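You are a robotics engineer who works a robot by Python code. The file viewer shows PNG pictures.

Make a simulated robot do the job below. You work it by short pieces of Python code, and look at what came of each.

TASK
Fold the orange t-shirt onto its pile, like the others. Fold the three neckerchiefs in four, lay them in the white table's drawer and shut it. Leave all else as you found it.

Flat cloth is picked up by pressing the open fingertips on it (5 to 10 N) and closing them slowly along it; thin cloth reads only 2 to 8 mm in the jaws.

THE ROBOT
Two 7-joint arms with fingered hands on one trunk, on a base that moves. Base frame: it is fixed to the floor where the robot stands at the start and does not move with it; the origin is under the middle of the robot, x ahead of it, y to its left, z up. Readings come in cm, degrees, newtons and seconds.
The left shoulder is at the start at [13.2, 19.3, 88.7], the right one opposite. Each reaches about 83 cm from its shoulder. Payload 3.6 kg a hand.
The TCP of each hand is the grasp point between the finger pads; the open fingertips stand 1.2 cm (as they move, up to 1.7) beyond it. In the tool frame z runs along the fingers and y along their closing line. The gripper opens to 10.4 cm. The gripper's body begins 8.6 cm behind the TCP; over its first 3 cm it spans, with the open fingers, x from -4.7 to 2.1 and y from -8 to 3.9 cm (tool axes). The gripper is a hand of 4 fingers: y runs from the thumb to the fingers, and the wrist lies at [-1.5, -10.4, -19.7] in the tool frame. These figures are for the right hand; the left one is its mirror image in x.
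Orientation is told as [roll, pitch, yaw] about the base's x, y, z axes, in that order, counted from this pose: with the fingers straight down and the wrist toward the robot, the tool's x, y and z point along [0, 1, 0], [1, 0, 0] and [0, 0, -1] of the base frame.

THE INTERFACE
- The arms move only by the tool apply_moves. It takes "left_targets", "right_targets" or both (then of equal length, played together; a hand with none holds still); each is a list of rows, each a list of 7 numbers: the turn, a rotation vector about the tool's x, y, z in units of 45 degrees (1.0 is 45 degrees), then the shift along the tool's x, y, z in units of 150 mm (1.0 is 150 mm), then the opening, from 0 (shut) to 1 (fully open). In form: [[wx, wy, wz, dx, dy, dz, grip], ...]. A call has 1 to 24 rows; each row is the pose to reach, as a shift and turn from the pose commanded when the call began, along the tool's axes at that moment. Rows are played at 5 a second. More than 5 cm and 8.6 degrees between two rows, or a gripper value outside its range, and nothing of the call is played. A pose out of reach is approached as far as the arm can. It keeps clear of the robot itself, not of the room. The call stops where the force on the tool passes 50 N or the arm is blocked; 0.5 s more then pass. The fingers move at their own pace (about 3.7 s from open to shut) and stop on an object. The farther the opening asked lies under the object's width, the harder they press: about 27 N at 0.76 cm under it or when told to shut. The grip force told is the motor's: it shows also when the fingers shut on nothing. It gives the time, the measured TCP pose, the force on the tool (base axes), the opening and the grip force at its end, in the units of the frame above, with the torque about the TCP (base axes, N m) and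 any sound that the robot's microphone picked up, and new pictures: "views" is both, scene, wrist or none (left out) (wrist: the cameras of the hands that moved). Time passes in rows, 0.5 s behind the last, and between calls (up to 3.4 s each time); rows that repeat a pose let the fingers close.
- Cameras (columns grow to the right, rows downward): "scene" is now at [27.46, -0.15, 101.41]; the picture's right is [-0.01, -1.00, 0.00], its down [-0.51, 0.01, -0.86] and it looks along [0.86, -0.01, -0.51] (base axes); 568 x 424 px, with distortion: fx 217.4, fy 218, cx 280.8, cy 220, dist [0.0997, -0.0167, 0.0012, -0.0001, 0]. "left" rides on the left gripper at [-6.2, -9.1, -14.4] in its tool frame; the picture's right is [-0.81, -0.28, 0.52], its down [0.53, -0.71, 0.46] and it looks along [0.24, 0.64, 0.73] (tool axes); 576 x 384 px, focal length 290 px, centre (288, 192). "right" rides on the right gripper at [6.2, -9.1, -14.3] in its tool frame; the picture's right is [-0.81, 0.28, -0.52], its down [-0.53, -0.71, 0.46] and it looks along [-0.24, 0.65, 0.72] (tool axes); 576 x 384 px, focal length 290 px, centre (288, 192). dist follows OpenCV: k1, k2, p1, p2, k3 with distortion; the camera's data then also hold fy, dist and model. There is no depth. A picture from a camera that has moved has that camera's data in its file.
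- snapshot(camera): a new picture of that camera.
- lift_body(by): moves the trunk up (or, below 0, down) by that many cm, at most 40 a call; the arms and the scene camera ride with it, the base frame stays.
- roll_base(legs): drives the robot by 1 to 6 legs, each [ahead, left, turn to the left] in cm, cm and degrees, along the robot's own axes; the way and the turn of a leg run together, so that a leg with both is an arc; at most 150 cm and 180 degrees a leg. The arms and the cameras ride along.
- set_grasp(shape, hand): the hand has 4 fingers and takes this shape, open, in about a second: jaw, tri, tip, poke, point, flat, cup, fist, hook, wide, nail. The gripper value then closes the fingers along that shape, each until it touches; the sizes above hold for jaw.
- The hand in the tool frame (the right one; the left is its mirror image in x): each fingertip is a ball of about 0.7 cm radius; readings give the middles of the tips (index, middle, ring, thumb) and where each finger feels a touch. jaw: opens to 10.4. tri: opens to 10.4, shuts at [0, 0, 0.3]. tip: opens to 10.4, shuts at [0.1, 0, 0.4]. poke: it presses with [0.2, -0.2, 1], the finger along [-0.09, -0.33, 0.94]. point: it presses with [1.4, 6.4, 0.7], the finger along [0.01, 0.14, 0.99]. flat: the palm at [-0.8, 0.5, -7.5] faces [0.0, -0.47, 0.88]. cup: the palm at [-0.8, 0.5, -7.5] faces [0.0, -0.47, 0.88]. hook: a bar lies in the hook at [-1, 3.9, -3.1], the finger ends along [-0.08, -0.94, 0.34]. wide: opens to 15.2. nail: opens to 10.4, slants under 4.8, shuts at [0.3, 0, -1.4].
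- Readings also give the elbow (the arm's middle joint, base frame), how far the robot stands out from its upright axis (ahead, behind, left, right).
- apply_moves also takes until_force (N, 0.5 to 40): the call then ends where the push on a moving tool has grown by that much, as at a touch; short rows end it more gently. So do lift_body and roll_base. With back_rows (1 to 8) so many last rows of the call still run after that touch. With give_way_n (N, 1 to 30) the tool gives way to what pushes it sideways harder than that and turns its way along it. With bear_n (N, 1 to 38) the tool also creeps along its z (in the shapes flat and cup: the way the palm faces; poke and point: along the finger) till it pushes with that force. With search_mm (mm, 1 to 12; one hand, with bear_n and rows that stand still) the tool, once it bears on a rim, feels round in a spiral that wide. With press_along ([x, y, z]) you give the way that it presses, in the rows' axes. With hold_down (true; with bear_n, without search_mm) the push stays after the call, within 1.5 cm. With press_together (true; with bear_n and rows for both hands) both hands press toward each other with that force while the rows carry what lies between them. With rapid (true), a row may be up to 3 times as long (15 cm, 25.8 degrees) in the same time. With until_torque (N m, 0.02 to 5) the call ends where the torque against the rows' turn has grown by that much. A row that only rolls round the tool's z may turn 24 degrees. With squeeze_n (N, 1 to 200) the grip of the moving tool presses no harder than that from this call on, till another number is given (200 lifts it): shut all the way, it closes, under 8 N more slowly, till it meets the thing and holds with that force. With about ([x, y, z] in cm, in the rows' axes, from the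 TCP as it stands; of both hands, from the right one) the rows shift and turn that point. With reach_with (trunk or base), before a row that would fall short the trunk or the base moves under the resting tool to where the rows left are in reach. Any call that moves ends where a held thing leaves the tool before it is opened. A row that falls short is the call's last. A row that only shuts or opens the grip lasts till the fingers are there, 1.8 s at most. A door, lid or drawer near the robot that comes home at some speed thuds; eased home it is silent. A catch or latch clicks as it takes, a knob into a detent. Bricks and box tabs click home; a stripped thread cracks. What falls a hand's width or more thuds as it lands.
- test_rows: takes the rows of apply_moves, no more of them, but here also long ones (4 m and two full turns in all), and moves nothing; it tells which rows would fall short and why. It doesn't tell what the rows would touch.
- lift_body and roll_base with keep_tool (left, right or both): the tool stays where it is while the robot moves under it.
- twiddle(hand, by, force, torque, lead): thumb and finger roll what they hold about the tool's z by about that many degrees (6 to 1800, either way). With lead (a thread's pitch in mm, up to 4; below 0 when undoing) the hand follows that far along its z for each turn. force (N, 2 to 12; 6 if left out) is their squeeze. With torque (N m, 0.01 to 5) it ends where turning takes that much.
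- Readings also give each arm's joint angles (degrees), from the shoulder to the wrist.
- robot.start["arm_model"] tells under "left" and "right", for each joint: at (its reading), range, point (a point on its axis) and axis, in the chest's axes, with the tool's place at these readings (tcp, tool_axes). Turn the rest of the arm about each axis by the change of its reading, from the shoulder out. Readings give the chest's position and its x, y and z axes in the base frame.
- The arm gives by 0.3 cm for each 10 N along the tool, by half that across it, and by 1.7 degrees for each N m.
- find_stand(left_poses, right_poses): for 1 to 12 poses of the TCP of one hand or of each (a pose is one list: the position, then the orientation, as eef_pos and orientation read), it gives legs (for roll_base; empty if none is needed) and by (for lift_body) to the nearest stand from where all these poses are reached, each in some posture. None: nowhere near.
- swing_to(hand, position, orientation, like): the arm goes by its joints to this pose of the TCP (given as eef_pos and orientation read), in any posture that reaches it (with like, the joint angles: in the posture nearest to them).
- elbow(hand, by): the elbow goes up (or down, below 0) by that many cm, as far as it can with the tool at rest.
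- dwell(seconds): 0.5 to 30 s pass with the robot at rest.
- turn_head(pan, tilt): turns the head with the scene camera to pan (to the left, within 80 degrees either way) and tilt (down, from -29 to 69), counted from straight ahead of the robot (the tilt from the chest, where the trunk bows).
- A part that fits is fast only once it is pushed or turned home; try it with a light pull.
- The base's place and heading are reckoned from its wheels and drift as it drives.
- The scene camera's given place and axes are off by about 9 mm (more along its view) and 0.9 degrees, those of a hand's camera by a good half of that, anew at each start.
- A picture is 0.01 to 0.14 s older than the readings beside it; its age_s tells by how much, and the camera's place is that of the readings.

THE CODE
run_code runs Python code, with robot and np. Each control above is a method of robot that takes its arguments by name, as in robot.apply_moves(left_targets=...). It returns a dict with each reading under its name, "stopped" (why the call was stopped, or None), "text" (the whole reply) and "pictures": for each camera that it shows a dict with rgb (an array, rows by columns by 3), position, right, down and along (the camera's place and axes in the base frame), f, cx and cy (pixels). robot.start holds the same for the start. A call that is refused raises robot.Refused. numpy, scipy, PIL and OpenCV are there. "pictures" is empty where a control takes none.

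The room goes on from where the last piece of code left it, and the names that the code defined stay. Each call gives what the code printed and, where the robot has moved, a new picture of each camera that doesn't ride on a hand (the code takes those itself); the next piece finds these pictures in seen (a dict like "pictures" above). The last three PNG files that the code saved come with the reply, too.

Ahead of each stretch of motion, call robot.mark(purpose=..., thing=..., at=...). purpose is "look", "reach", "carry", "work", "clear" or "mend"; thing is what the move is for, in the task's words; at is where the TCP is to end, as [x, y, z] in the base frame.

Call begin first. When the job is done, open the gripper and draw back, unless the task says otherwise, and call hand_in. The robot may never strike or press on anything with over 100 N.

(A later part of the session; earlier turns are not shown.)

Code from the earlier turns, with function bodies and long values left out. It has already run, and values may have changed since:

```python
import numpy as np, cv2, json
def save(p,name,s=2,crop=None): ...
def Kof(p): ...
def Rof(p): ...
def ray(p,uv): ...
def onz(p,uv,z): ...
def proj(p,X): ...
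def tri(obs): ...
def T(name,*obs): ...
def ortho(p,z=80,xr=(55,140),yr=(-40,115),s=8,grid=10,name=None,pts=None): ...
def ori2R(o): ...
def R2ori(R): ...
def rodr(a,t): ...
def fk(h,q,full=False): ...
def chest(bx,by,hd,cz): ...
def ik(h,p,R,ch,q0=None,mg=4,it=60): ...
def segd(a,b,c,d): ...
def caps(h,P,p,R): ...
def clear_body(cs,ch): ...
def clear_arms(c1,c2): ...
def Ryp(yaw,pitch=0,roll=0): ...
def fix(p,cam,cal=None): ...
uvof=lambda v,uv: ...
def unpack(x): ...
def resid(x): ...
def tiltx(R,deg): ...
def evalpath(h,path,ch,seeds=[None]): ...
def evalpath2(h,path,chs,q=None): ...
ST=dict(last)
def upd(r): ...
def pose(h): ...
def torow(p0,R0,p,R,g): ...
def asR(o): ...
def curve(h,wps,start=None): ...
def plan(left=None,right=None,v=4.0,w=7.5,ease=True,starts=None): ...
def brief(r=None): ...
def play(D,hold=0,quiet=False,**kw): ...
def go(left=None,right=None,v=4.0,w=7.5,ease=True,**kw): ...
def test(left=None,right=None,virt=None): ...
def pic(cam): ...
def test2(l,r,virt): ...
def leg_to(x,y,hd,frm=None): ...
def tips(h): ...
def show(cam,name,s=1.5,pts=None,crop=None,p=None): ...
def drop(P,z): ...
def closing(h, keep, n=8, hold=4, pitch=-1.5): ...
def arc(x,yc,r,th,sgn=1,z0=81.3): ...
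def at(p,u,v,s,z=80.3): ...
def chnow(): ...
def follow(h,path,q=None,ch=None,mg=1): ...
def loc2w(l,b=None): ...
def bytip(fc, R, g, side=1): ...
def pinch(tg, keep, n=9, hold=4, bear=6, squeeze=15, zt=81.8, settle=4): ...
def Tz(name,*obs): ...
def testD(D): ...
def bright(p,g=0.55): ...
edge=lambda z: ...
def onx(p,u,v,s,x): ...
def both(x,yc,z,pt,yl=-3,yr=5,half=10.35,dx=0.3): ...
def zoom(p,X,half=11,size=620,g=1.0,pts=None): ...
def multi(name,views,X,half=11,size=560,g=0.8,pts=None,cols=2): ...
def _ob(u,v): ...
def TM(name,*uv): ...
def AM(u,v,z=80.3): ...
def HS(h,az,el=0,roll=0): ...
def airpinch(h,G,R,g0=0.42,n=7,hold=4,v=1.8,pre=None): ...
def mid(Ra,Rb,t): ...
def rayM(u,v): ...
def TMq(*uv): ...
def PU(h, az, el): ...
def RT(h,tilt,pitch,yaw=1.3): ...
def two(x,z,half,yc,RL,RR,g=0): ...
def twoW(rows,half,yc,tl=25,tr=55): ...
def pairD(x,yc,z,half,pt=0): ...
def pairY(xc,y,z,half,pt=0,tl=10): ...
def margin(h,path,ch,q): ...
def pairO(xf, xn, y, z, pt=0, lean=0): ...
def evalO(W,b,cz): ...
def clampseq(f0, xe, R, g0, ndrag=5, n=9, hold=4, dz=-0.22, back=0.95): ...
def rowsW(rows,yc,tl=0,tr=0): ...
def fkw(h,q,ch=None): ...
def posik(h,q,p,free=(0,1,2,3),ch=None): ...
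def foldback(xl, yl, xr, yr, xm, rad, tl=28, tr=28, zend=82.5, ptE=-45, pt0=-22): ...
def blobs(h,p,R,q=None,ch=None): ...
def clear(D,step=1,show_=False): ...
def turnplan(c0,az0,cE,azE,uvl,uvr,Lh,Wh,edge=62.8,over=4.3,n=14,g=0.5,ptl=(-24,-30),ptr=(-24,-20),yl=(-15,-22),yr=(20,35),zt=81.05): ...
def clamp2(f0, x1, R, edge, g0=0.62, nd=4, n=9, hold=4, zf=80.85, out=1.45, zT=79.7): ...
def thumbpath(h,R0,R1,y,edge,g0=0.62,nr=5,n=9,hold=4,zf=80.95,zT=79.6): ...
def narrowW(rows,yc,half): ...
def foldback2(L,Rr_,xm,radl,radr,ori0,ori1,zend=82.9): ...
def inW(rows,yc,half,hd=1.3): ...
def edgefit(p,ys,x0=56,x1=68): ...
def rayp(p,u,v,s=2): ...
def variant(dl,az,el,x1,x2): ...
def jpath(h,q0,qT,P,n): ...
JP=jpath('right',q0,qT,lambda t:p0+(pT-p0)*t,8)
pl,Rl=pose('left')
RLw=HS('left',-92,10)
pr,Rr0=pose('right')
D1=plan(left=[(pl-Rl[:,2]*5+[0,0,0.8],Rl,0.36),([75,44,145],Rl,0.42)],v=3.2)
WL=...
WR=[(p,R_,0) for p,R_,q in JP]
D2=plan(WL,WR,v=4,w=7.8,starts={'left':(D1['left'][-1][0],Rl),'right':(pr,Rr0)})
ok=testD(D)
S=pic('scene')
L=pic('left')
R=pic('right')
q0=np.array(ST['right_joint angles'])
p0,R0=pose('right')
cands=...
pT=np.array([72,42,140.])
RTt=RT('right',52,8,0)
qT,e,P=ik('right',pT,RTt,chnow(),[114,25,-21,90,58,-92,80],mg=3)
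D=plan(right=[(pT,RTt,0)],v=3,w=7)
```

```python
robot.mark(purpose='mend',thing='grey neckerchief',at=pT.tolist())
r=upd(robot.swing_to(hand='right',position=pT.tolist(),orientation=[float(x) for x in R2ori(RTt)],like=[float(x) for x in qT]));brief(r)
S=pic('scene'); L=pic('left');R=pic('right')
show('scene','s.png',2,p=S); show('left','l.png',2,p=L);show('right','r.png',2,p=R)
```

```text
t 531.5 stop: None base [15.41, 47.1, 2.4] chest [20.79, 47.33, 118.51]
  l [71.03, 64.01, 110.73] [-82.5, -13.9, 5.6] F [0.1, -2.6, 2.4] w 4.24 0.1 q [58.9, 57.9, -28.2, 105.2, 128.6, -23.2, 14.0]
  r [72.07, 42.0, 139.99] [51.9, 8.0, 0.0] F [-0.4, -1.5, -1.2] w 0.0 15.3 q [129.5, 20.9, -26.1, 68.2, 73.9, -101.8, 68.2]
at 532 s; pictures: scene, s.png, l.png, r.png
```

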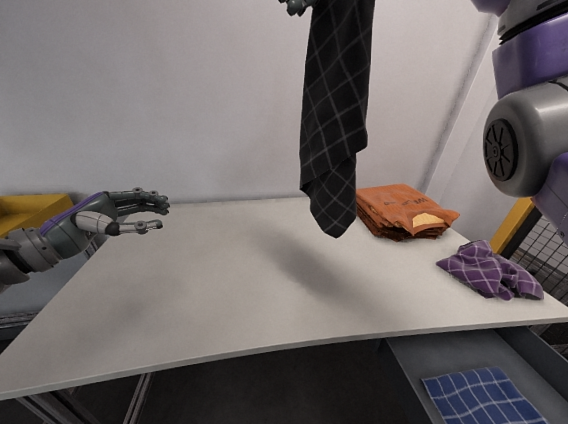

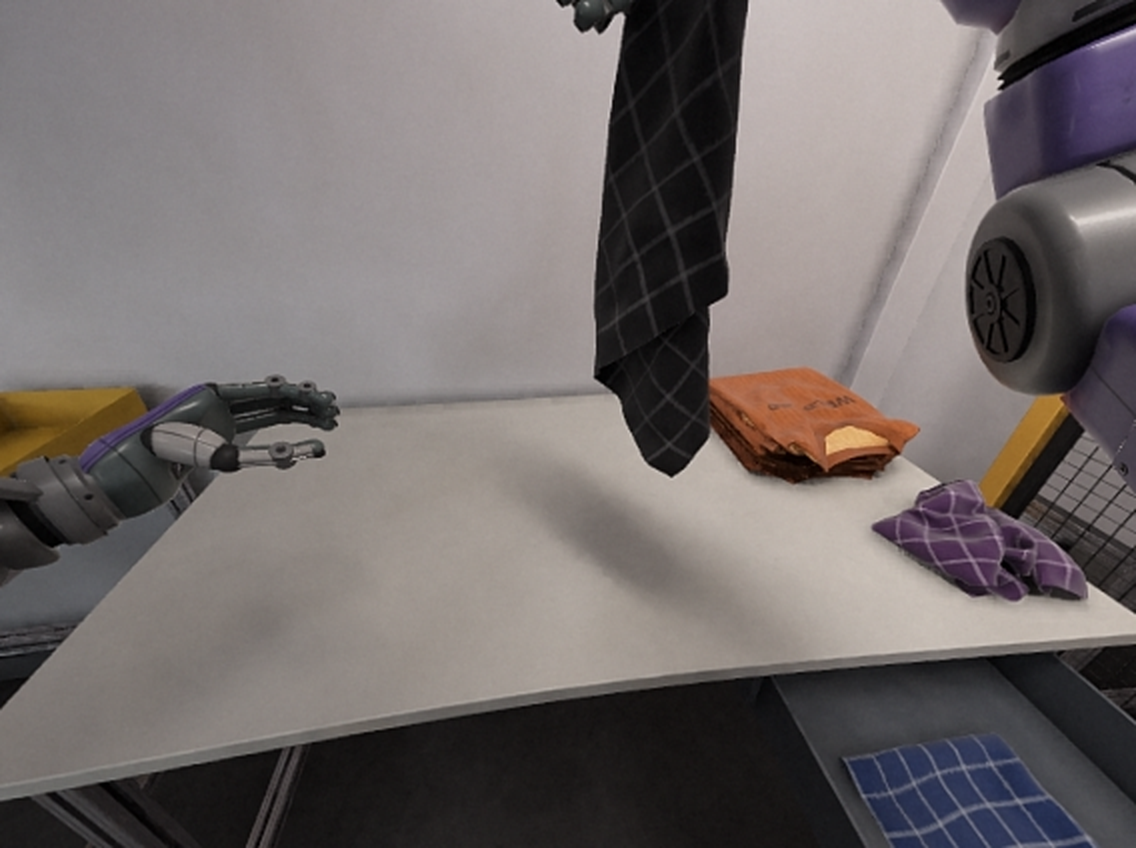

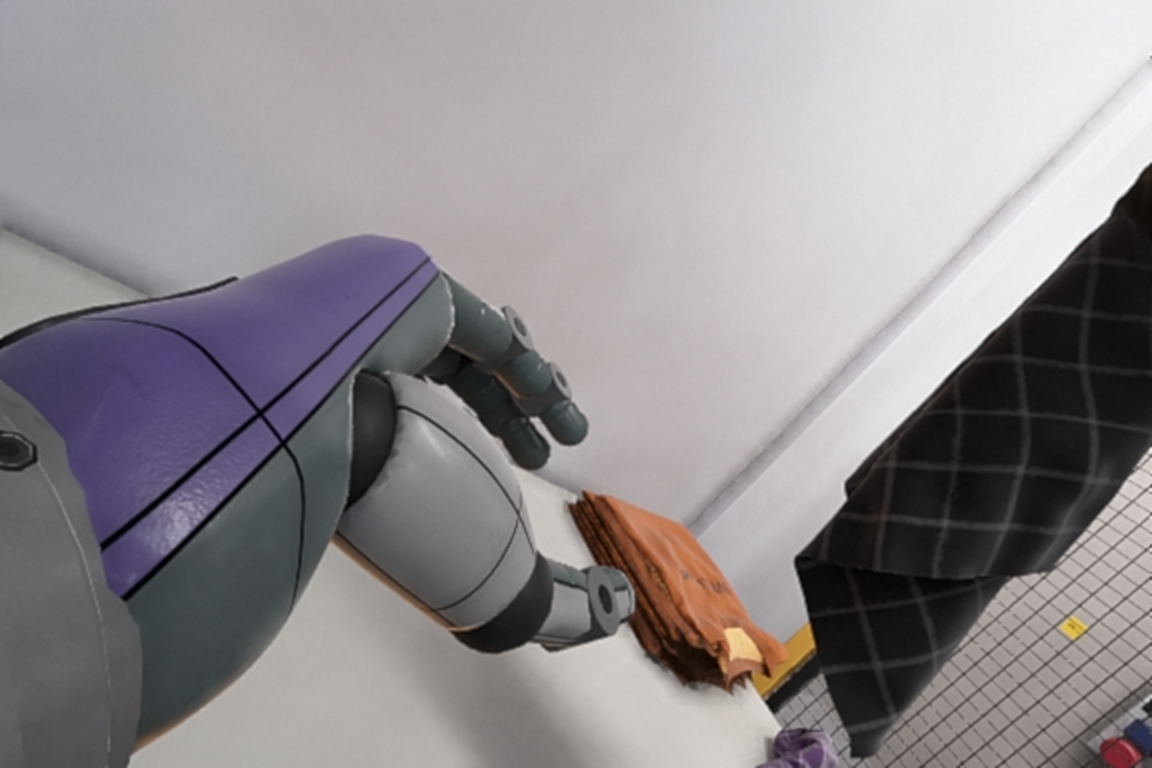

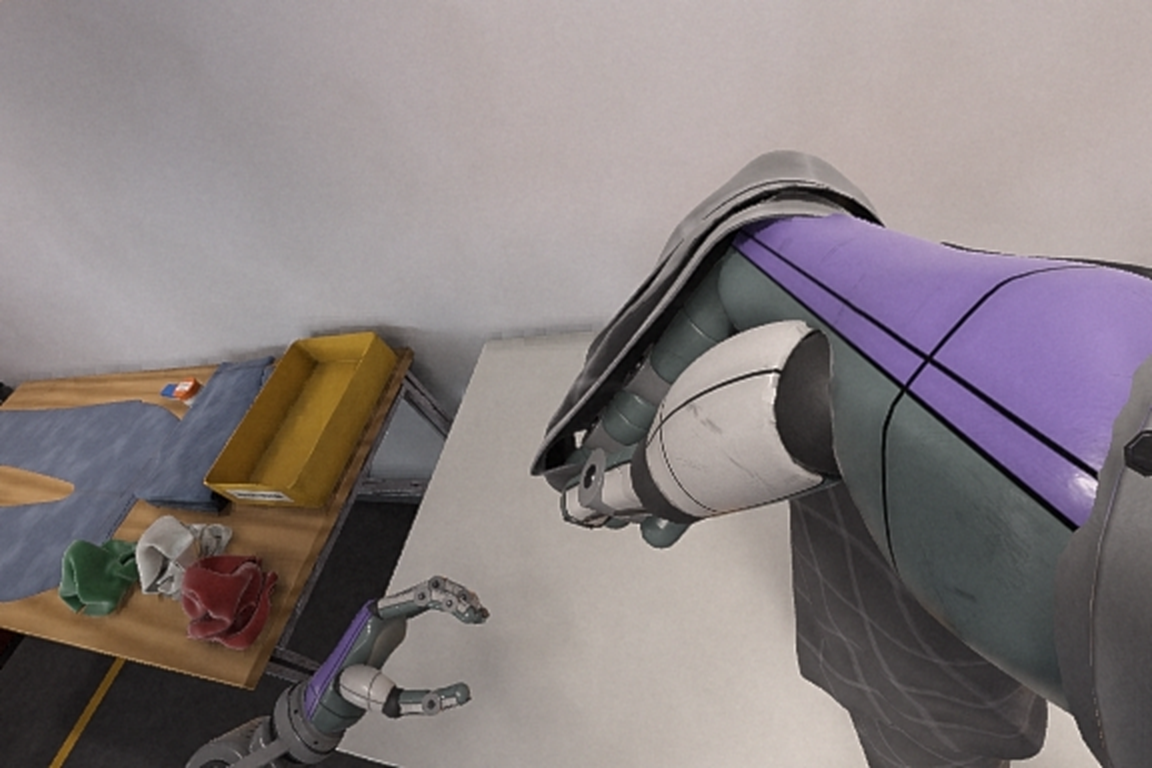

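```python
p0,R0=pose('right');a=np.array([0,0.47,0.88]);a/=np.linalg.norm(a)
for s in(1,-1):
    R1=R0@rodr(a,np.radians(s*55));print(s,(-R1[2]).round(2))
    if -R1[2,1]>0.4: Rs=R1
D=plan(right=[(p0+[1,1,2],Rs,0)],v=3,w=8)
robot.mark(purpose='mend',thing='grey neckerchief',at=(p0+[1,1,2]).tolist())
if testD(D): r=play(D,hold=3)
S=pic('scene'); L=pic('left');R=pic('right')
show('scene','s.png',2,p=S); show('left','l.png',2,p=L);show('right','r.png',2,p=R)
```

```text
1 [-0.58  0.76  0.28]
-1 [-0.31 -0.36  0.88]
['every row is in reach']
t 534.2 stop: None base [15.41, 47.1, 2.4] chest [20.82, 47.32, 118.37]
  l [71.02, 64.0, 110.77] [-82.4, -13.9, 5.6] F [0.3, -2.7, 2.2] w 4.24 0.1 q [59.3, 58.1, -28.3, 105.4, 128.5, -23.1, 14.3]
  r [72.96, 42.99, 142.05] [64.8, 49.9, -28.1] F [-0.7, -2.0, -1.1] w 0.0 15.7 q [136.9, 21.4, -35.9, 62.5, 81.6, -104.9, 123.8]
   > left_mean force: [0.26, -2.75, 2.19]
   > right_mean force: [-0.65, -2.03, -1.05]
   > right joints allow a turn about the tool's z of: [30.0, -180.0]
at 535 s; pictures: scene, s.png, l.png, r.png
```

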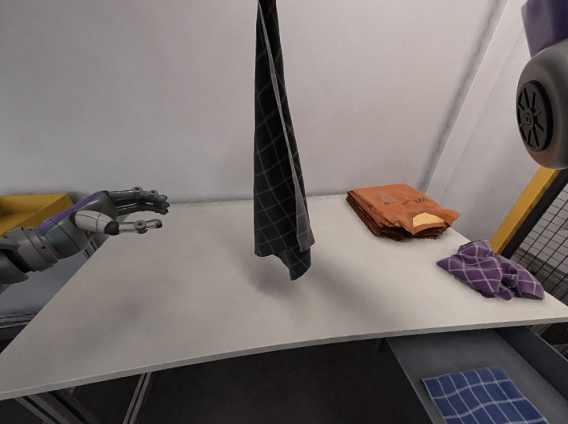

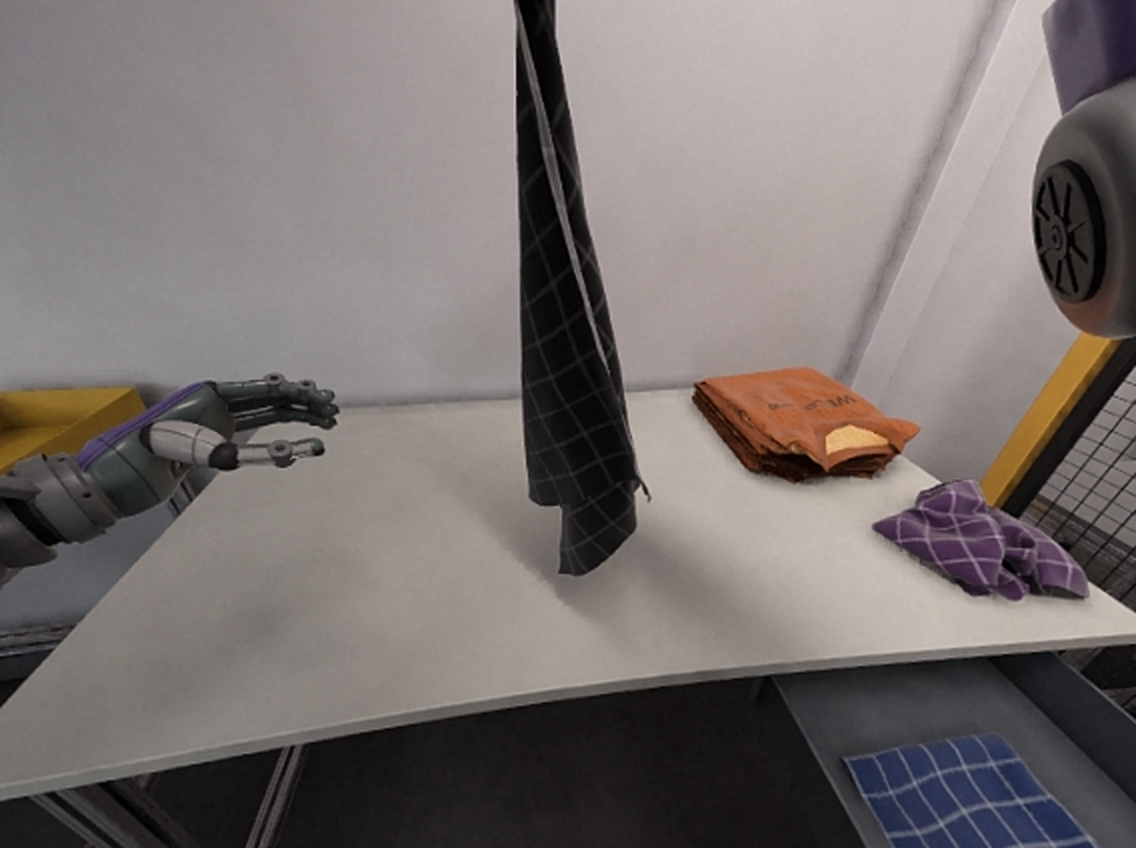

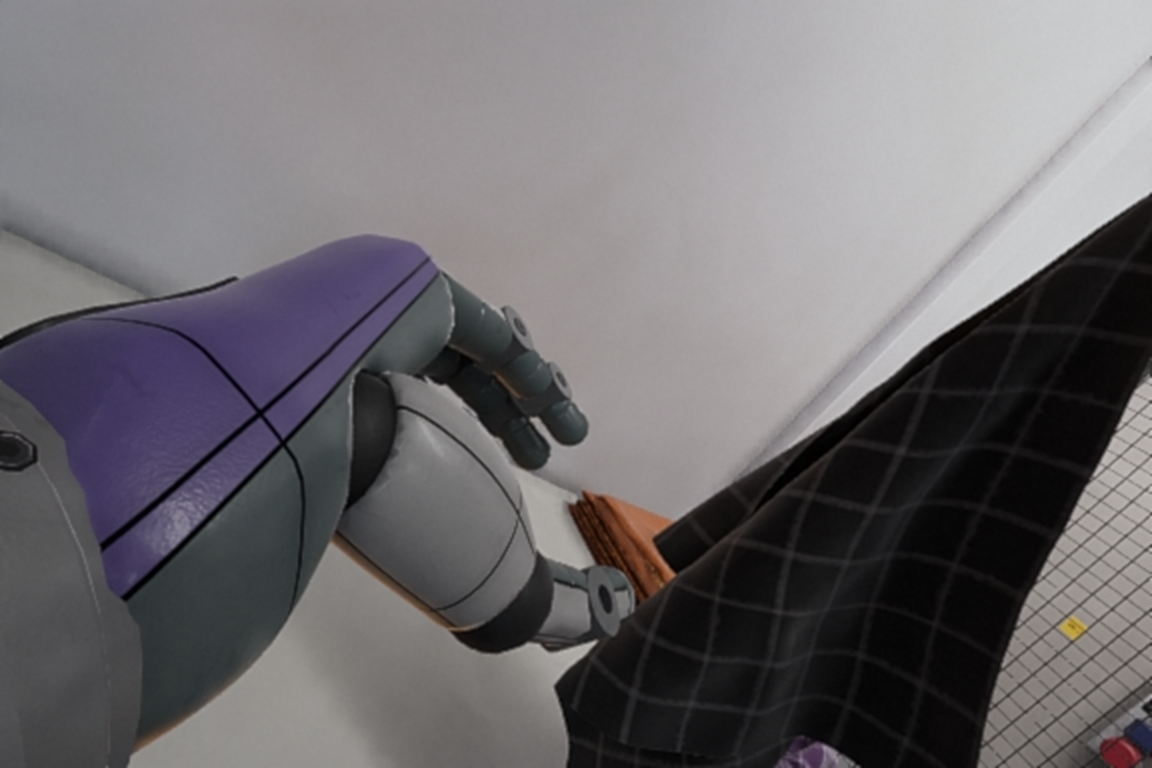

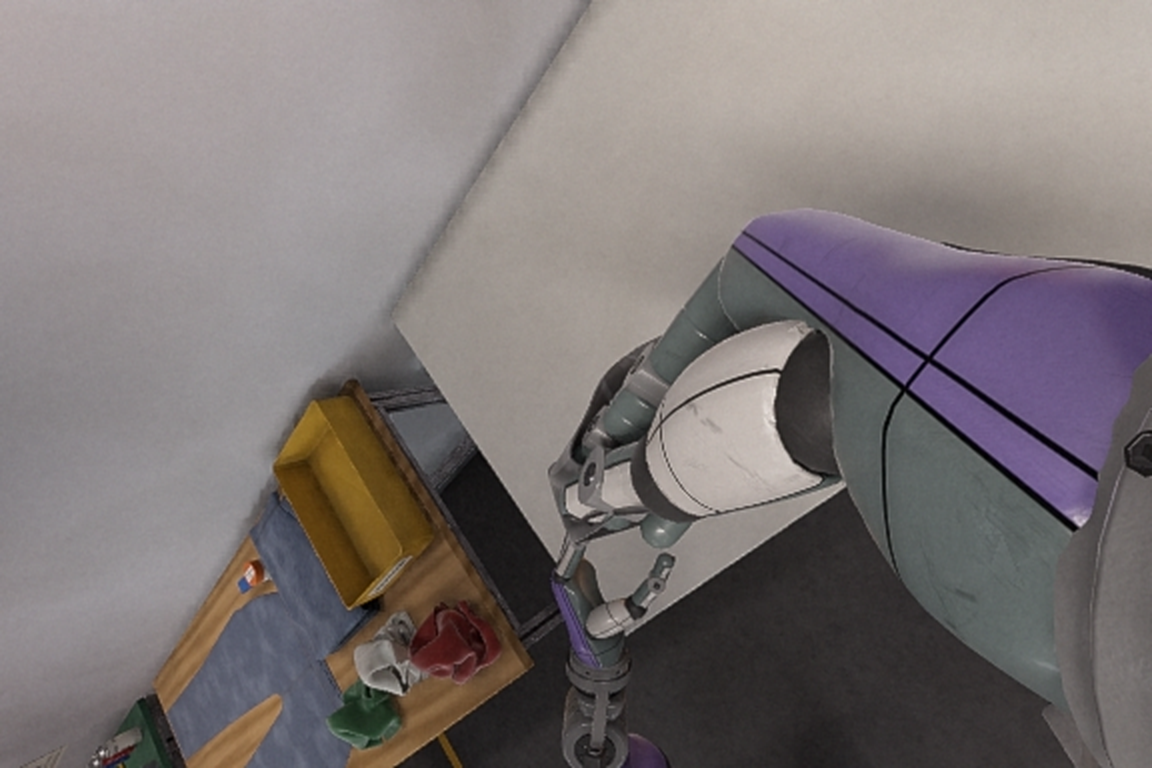

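```python
p0,R0=pose('right');print(R0.round(2))
W=[([71,42,138.5],RT('right',42,8,0),0),([69.5,42,137.5],RT('right',14,-14,8),0),([73,42,145],RT('right',0,-42,15),0)]
D=plan(right=W,v=3,w=8);print(len(D['right']));testD(D);follow('right',[(x[0].round(1),x[1]) for x in D['right'][::2]+D['right'][-1:]])
```

```text
[[ 0.81  0.57  0.14]
 [ 0.05 -0.3   0.95]
 [ 0.58 -0.76 -0.27]]
17
['every row is in reach']
r [ 72.9  42.9 141.7] [ 137.   22.  -36.   63.   82. -105.  120.] e0.0 elb [ 51.  19. 129.]
r [ 72.4  42.5 140.6] [ 136.   23.  -37.   64.   81. -104.  104.] e0.0 elb [ 51.  19. 129.]
r [ 71.9  42.2 139.6] [ 136.   23.  -38.   65.   81. -103.   88.] e0.0 elb [ 51.  18. 129.]
r [ 71.3  42.  138.8] [ 136.   24.  -39.   66.   81. -103.   73.] e0.0 elb [ 51.  18. 129.]
r [ 70.7  42.  138.2] [ 137.   24.  -41.   70.   79. -102.   62.] e0.0 elb [ 51.  18. 129.]
r [ 69.8  42.  137.7] [ 138.   25.  -44.   78.   74. -102.   55.] e0.0 elb [ 50.  18. 130.]
r [ 69.6  42.  137.6] [ 139.   27.  -48.   87.   69. -100.   50.] e0.0 elb [ 50.  17. 130.]
r [ 71.1  42.  141. ] [140.  28. -49.  92.  59. -93.  46.] e0.0 elb [ 50.  16. 130.]
r [ 73.  42. 145.] [141.  28. -51.  90.  53. -85.  41.] e0.0 elb [ 49.  17. 131.]
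r [ 73.  42. 145.] [141.  28. -51.  90.  53. -85.  41.] e0.0 elb [ 49.  17. 131.]
at 538 s; pictures: scene
```

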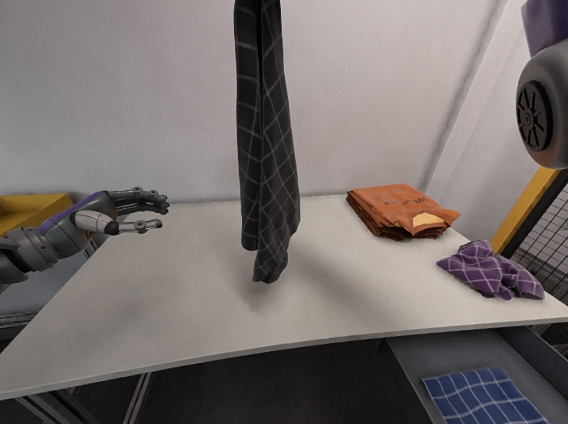

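```python
pl,Rl=pose('left');RLw=HS('left',-92,12);pe=np.array([68,62,102.])
WL=[(pl+(pe-pl)*t,mid(Rl,RLw,t),0.42) for t in(.35,.7,1)]
D=plan(WL,W,v=3,w=8)
robot.mark(purpose='reach',thing='grey neckerchief second corner',at=pe.tolist())
if testD(D): r=play(D,hold=3)
S=pic('scene'); L=pic('left');R=pic('right')
show('scene','s.png',2,p=S); show('left','l.png',2,p=L);show('right','r.png',2,p=R)
```

```text
['every row is in reach']
t 542.3 stop: None base [15.41, 47.1, 2.4] chest [20.82, 47.32, 118.41]
  l [68.06, 61.97, 102.02] [-102.1, 0.0, -2.0] F [0.9, -2.6, 2.3] w 4.24 0.1 q [42.6, 41.2, -17.9, 95.8, 140.3, -38.9, 6.6]
  r [73.06, 42.0, 145.0] [0.1, -42.1, 15.0] F [1.3, 0.3, -1.0] w 0.0 15.1 q [141.3, 27.9, -50.7, 89.9, 52.5, -85.1, 40.8]
   > left_mean force: [0.77, -2.58, 2.4]
   > right_mean force: [1.06, 0.06, -0.82]
   > left joints allow a turn about the tool's z of: [100.0, -140.0]
   > right joints allow a turn about the tool's z of: [100.0, -90.0]
at 543 s; pictures: scene, s.png, l.png, r.png
```

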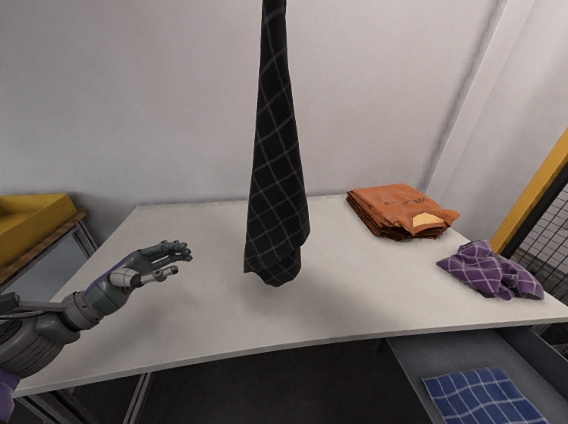

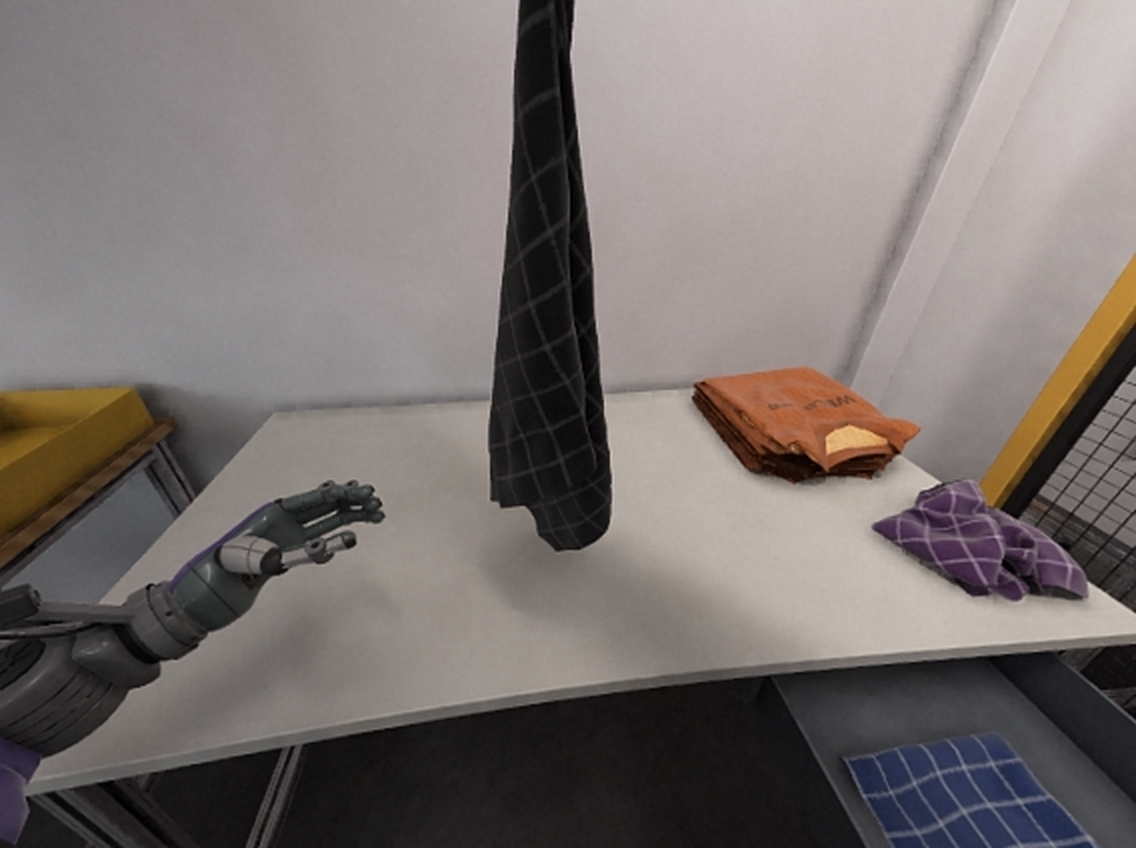

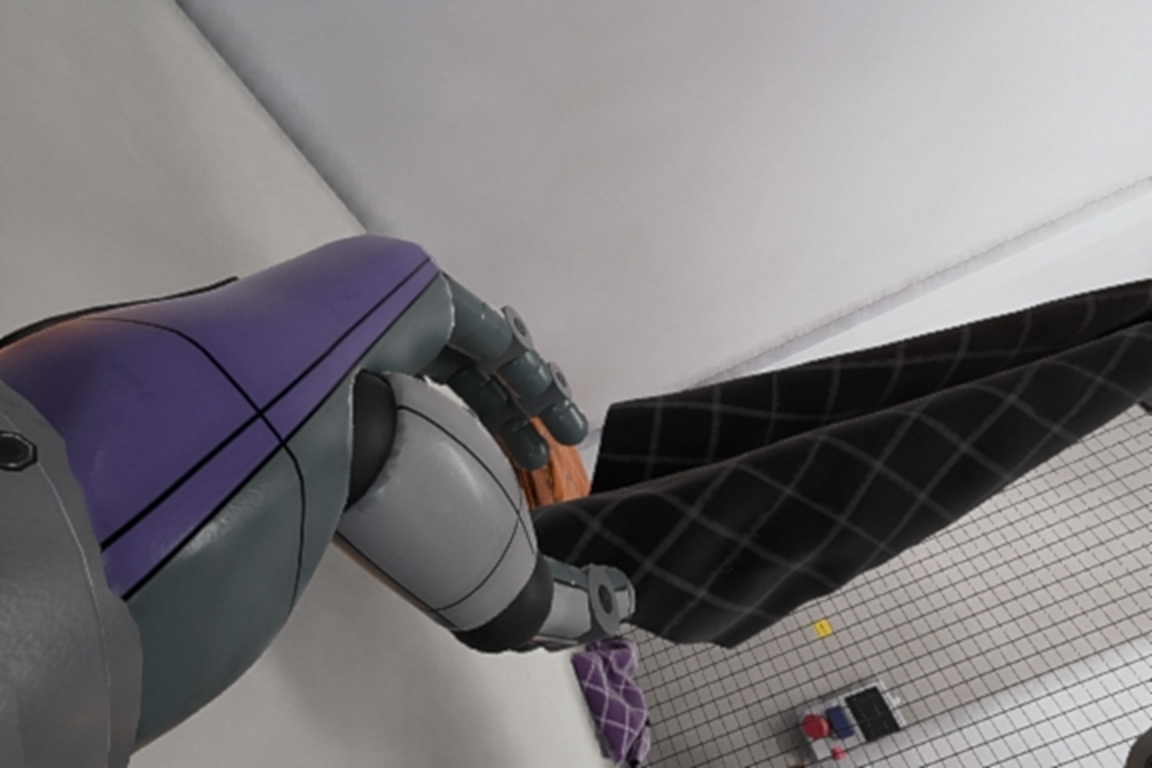

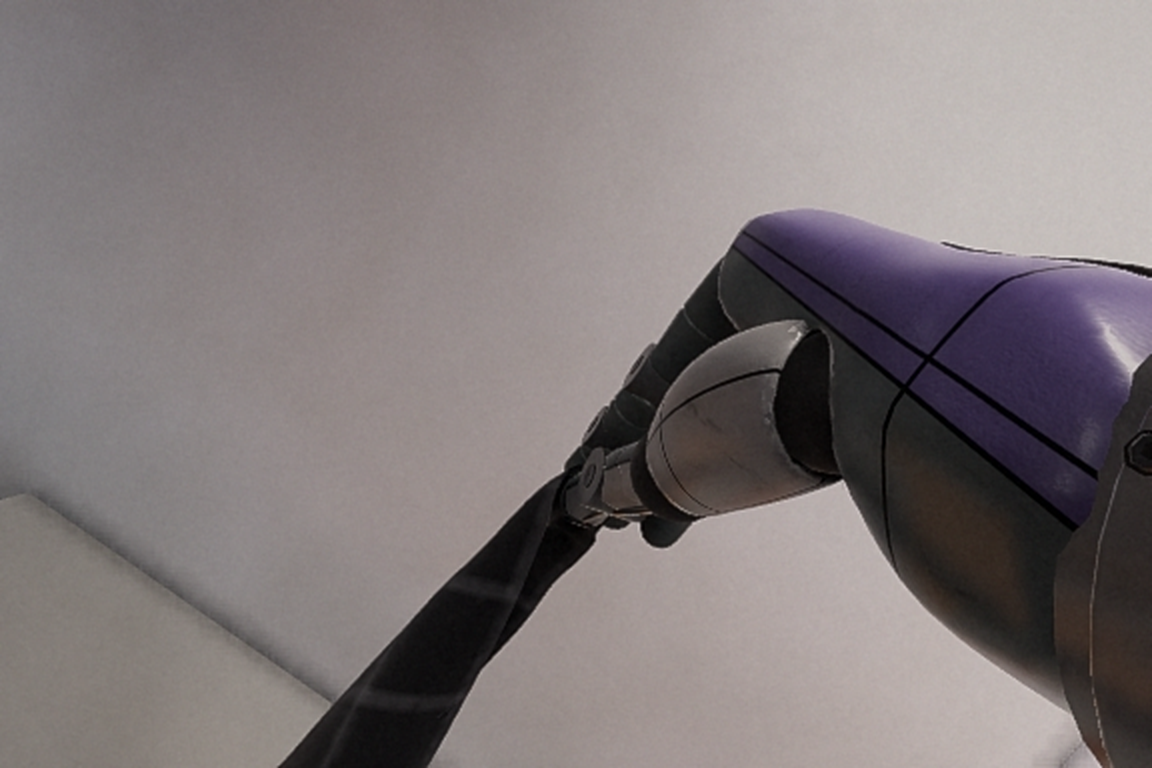

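```python
r=upd(robot.dwell(seconds=4))
S=pic('scene'); L=pic('left');R=pic('right');S25,L25,R25=S,L,R
multi('m2.png',[S,R],[73,42,128],22,750,g=0.45)
multi('m3.png',[R],pose('right')[0]-[0,0,3],7,750,g=0.45,cols=1)
multi('m.png',[S,L],[73,42,102],16,750,g=0.45)
```

```text
at 550 s; pictures: scene, m2.png, m3.png, m.png
```

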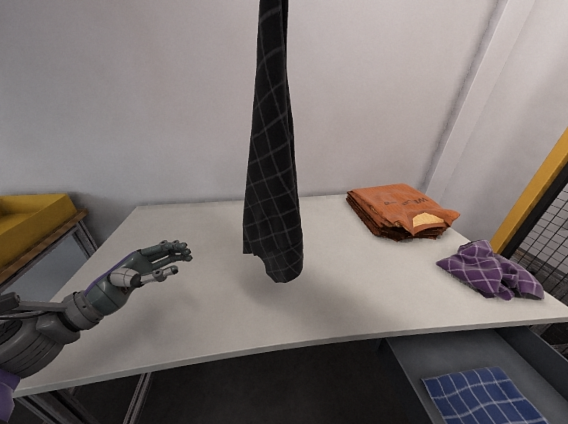

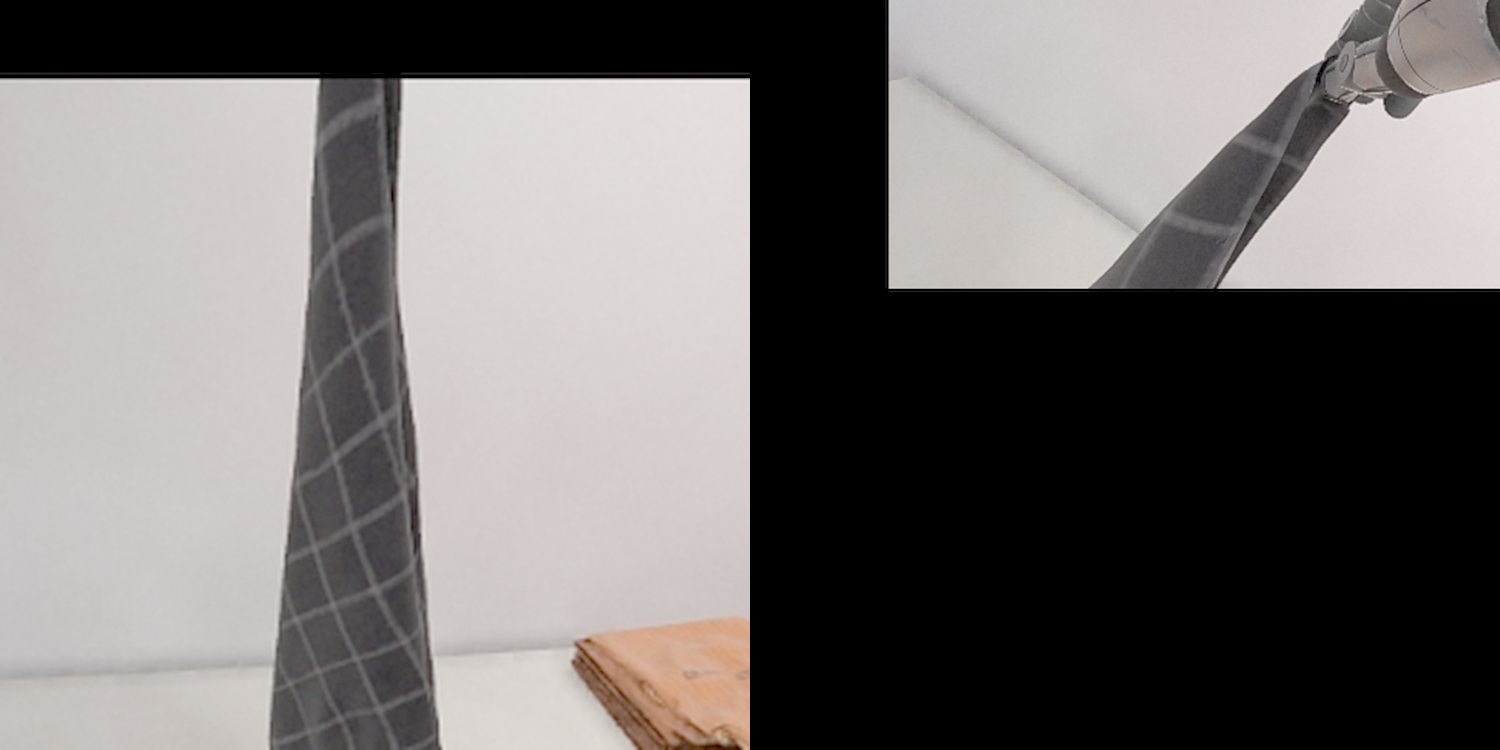

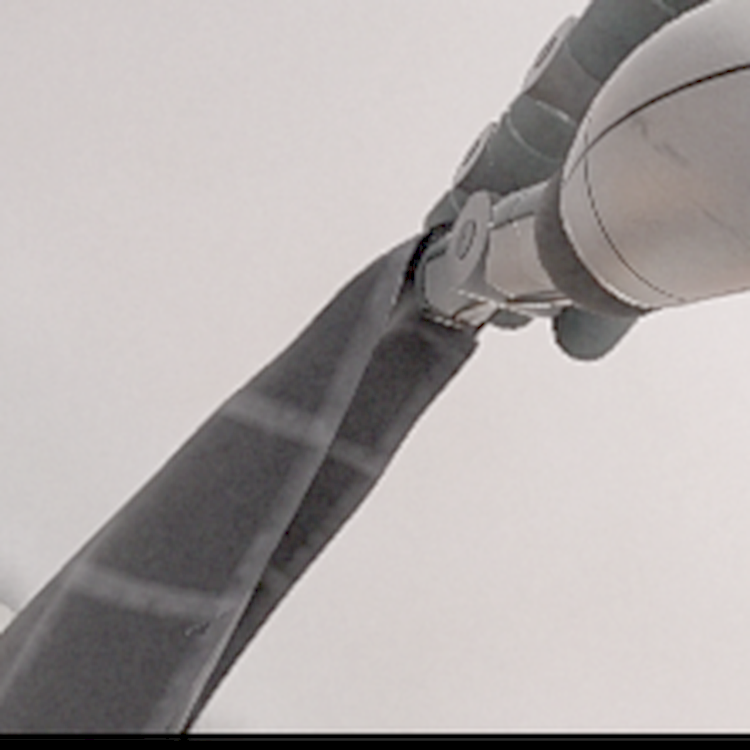

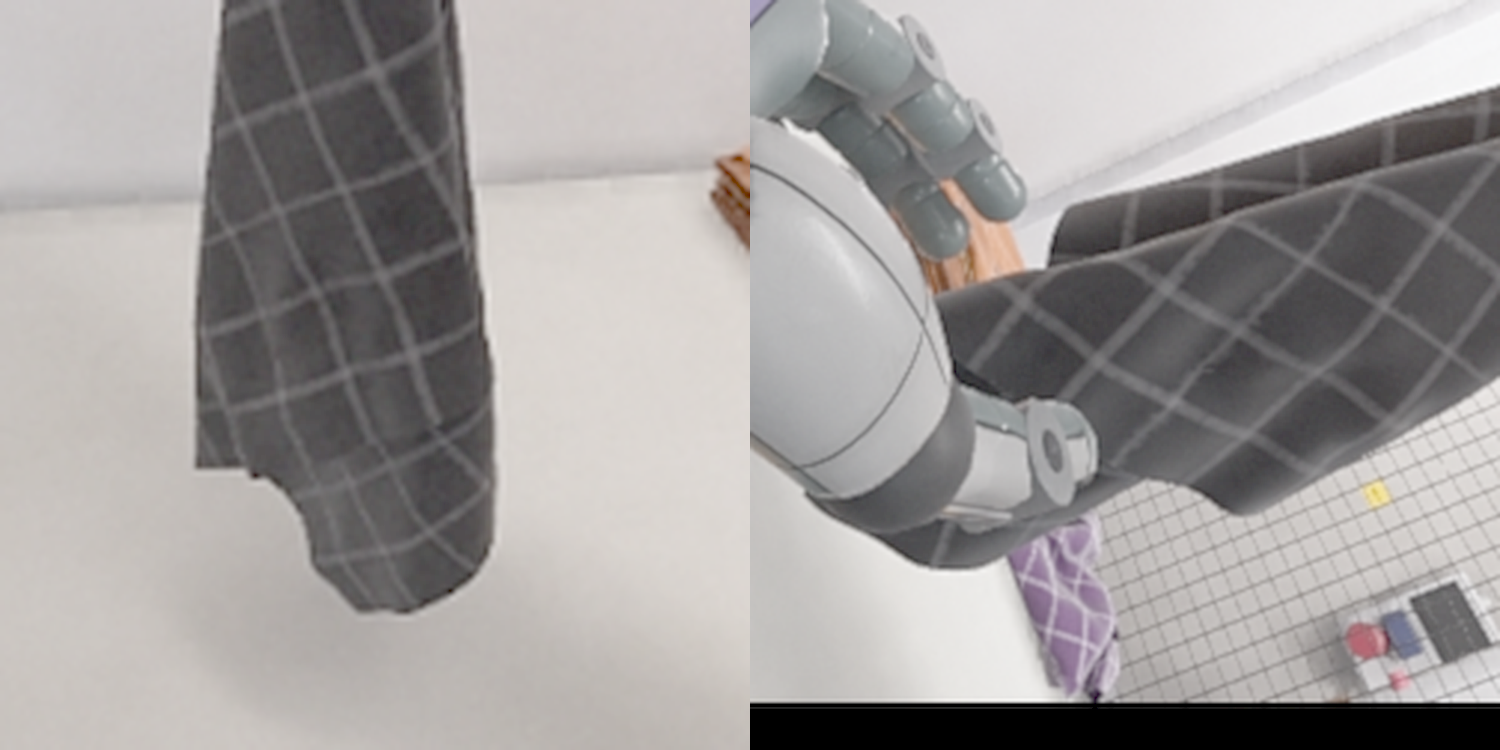

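```python
L2=pic('left');S2=pic('scene')
multi('m.png',[L25,L2],[80,40,110],11,750,g=0.4)
```

```text
at 550 s; pictures: m.png
```

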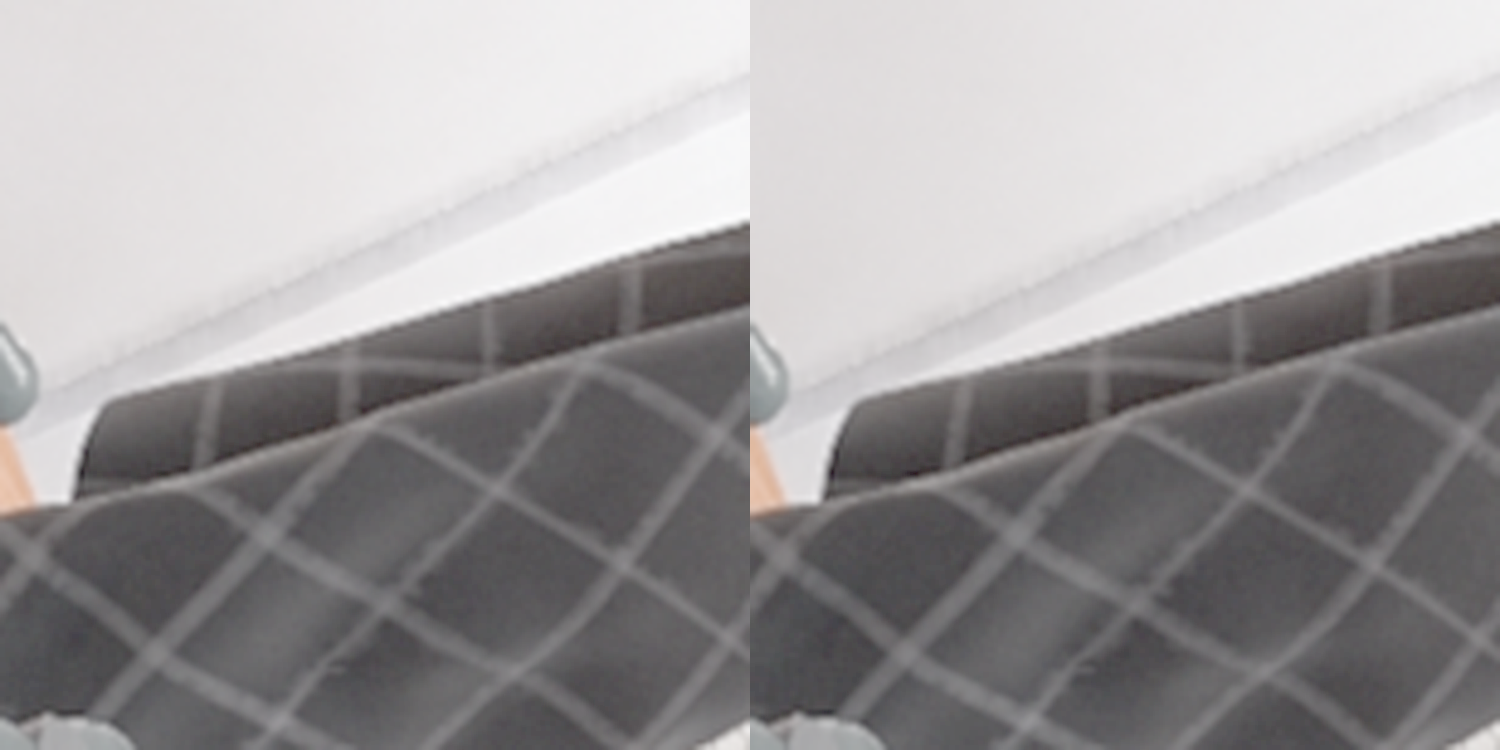

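```python
p0,R0=pose('right')
for az,el,pp in((50,-30,[68,42,144]),(60,-25,[68,42,144]),(65,-20,[69,42,144])):
    R1=HS('right',az,el,180);D=plan(right=[(pp,R1,0)],v=3,w=6)
    print(az,el,R1[:,1].round(2),len(D['right']));testD(D);follow('right',[(x[0].round(1),x[1]) for x in D['right'][::6]+D['right'][-1:]])
```

```text
50 -30 [-0.77  0.64 -0.  ] 21
['every row is in reach']
r [ 72.9  42.  145. ] [141.  29. -50.  91.  54. -83.  38.] e0.0 elb [ 49.  16. 130.]
r [ 71.4  42.  144.7] [133.  37. -44.  94.  74. -64.   1.] e0.0 elb [ 49.  12. 127.]
r [ 69.9  42.  144.4] [130.  34. -37.  82. 102. -68. -50.] e0.0 elb [ 50.  13. 125.]
r [ 68.4  42.  144.1] [137.  25. -34.  58. 116. -93. -89.] e0.0 elb [ 50.  18. 129.]
r [ 68.  42. 144.] [ 140.   22.  -35.   50.  117. -101.  -99.] e0.0 elb [ 50.  19. 131.]
60 -25 [-0.87  0.5  -0.  ] 22
['every row is in reach']
r [ 72.9  42.  145. ] [140.  29. -50.  91.  53. -83.  39.] e0.0 elb [ 49.  16. 130.]
r [ 71.5  42.  144.7] [131.  38. -43.  96.  73. -60.   2.] e0.0 elb [ 49.  12. 126.]
r [ 70.   42.  144.4] [126.  36. -35.  84. 106. -63. -53.] e0.0 elb [ 50.  12. 124.]
r [ 68.6  42.  144.1] [132.  25. -31.  58. 121. -91. -94.] e0.0 elb [ 51.  17. 127.]
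r [ 68.  42. 144.] [ 140.   19.  -32.   42.  122. -105. -110.] e0.0 elb [ 51.  20. 131.]
65 -20 [-0.91  0.42 -0.  ] 22
['every row is in reach']
r [ 72.9  42.  145. ] [140.  29. -50.  91.  53. -83.  39.] e0.0 elb [ 49.  16. 130.]
r [ 71.8  42.  144.7] [130.  39. -43.  97.  72. -57.   2.] e0.0 elb [ 49.  11. 125.]
r [ 70.6  42.  144.4] [123.  36. -33.  84. 109. -59. -58.] e0.0 elb [ 50.  12. 122.]
r [ 69.5  42.  144.1] [ 131.   24.  -29.   54.  124.  -91. -101.] e0.0 elb [ 52.  18. 127.]
r [ 69.  42. 144.] [ 140.   17.  -31.   33.  124. -108. -119.] e0.0 elb [ 51.  21. 131.]
at 550 s; pictures: scene
```

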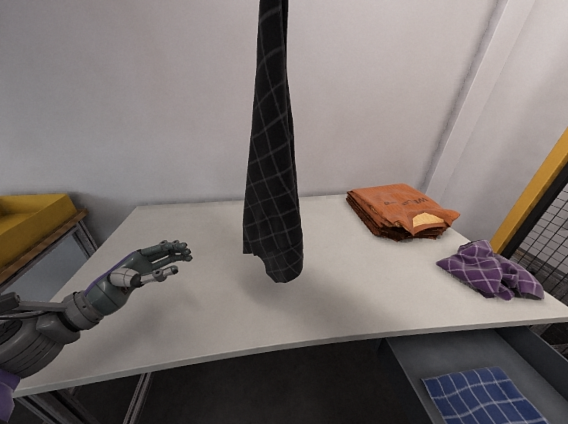

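```python
robot.mark(purpose='work',thing='grey neckerchief',at=[68.5,39,144])
D=plan(right=[([68.5,39,144],HS('right',55,-25,180),0)],v=3,w=7)
if testD(D):
    r=play(D);upd(robot.dwell(seconds=3))
S=pic('scene'); L=pic('left');R=pic('right');S26,L26,R26=S,L,R
show('scene','s.png',2,p=S)
show('right','r.png',2,p=R)
multi('m.png',[S,L],[69,40,103],15,750,g=0.45)
```

```text
['every row is in reach']
t 554.3 stop: None base [15.41, 47.1, 2.4] chest [20.8, 47.33, 118.45]
  l [67.97, 61.99, 102.03] [-102.1, 0.0, -2.0] F [0.8, -2.6, 2.3] w 4.24 0.2 q [42.4, 41.2, -17.9, 95.9, 140.3, -38.9, 6.6]
  r [68.48, 39.03, 144.02] [-64.7, 0.1, 144.9] F [0.4, -1.3, -1.1] w 0.0 14.4 q [138.1, 22.5, -28.9, 45.5, 117.4, -105.5, -106.3]
   > right joints allow a turn about the tool's z of: [270.0, -20.0]
at 558 s; pictures: scene, s.png, r.png, m.png
```

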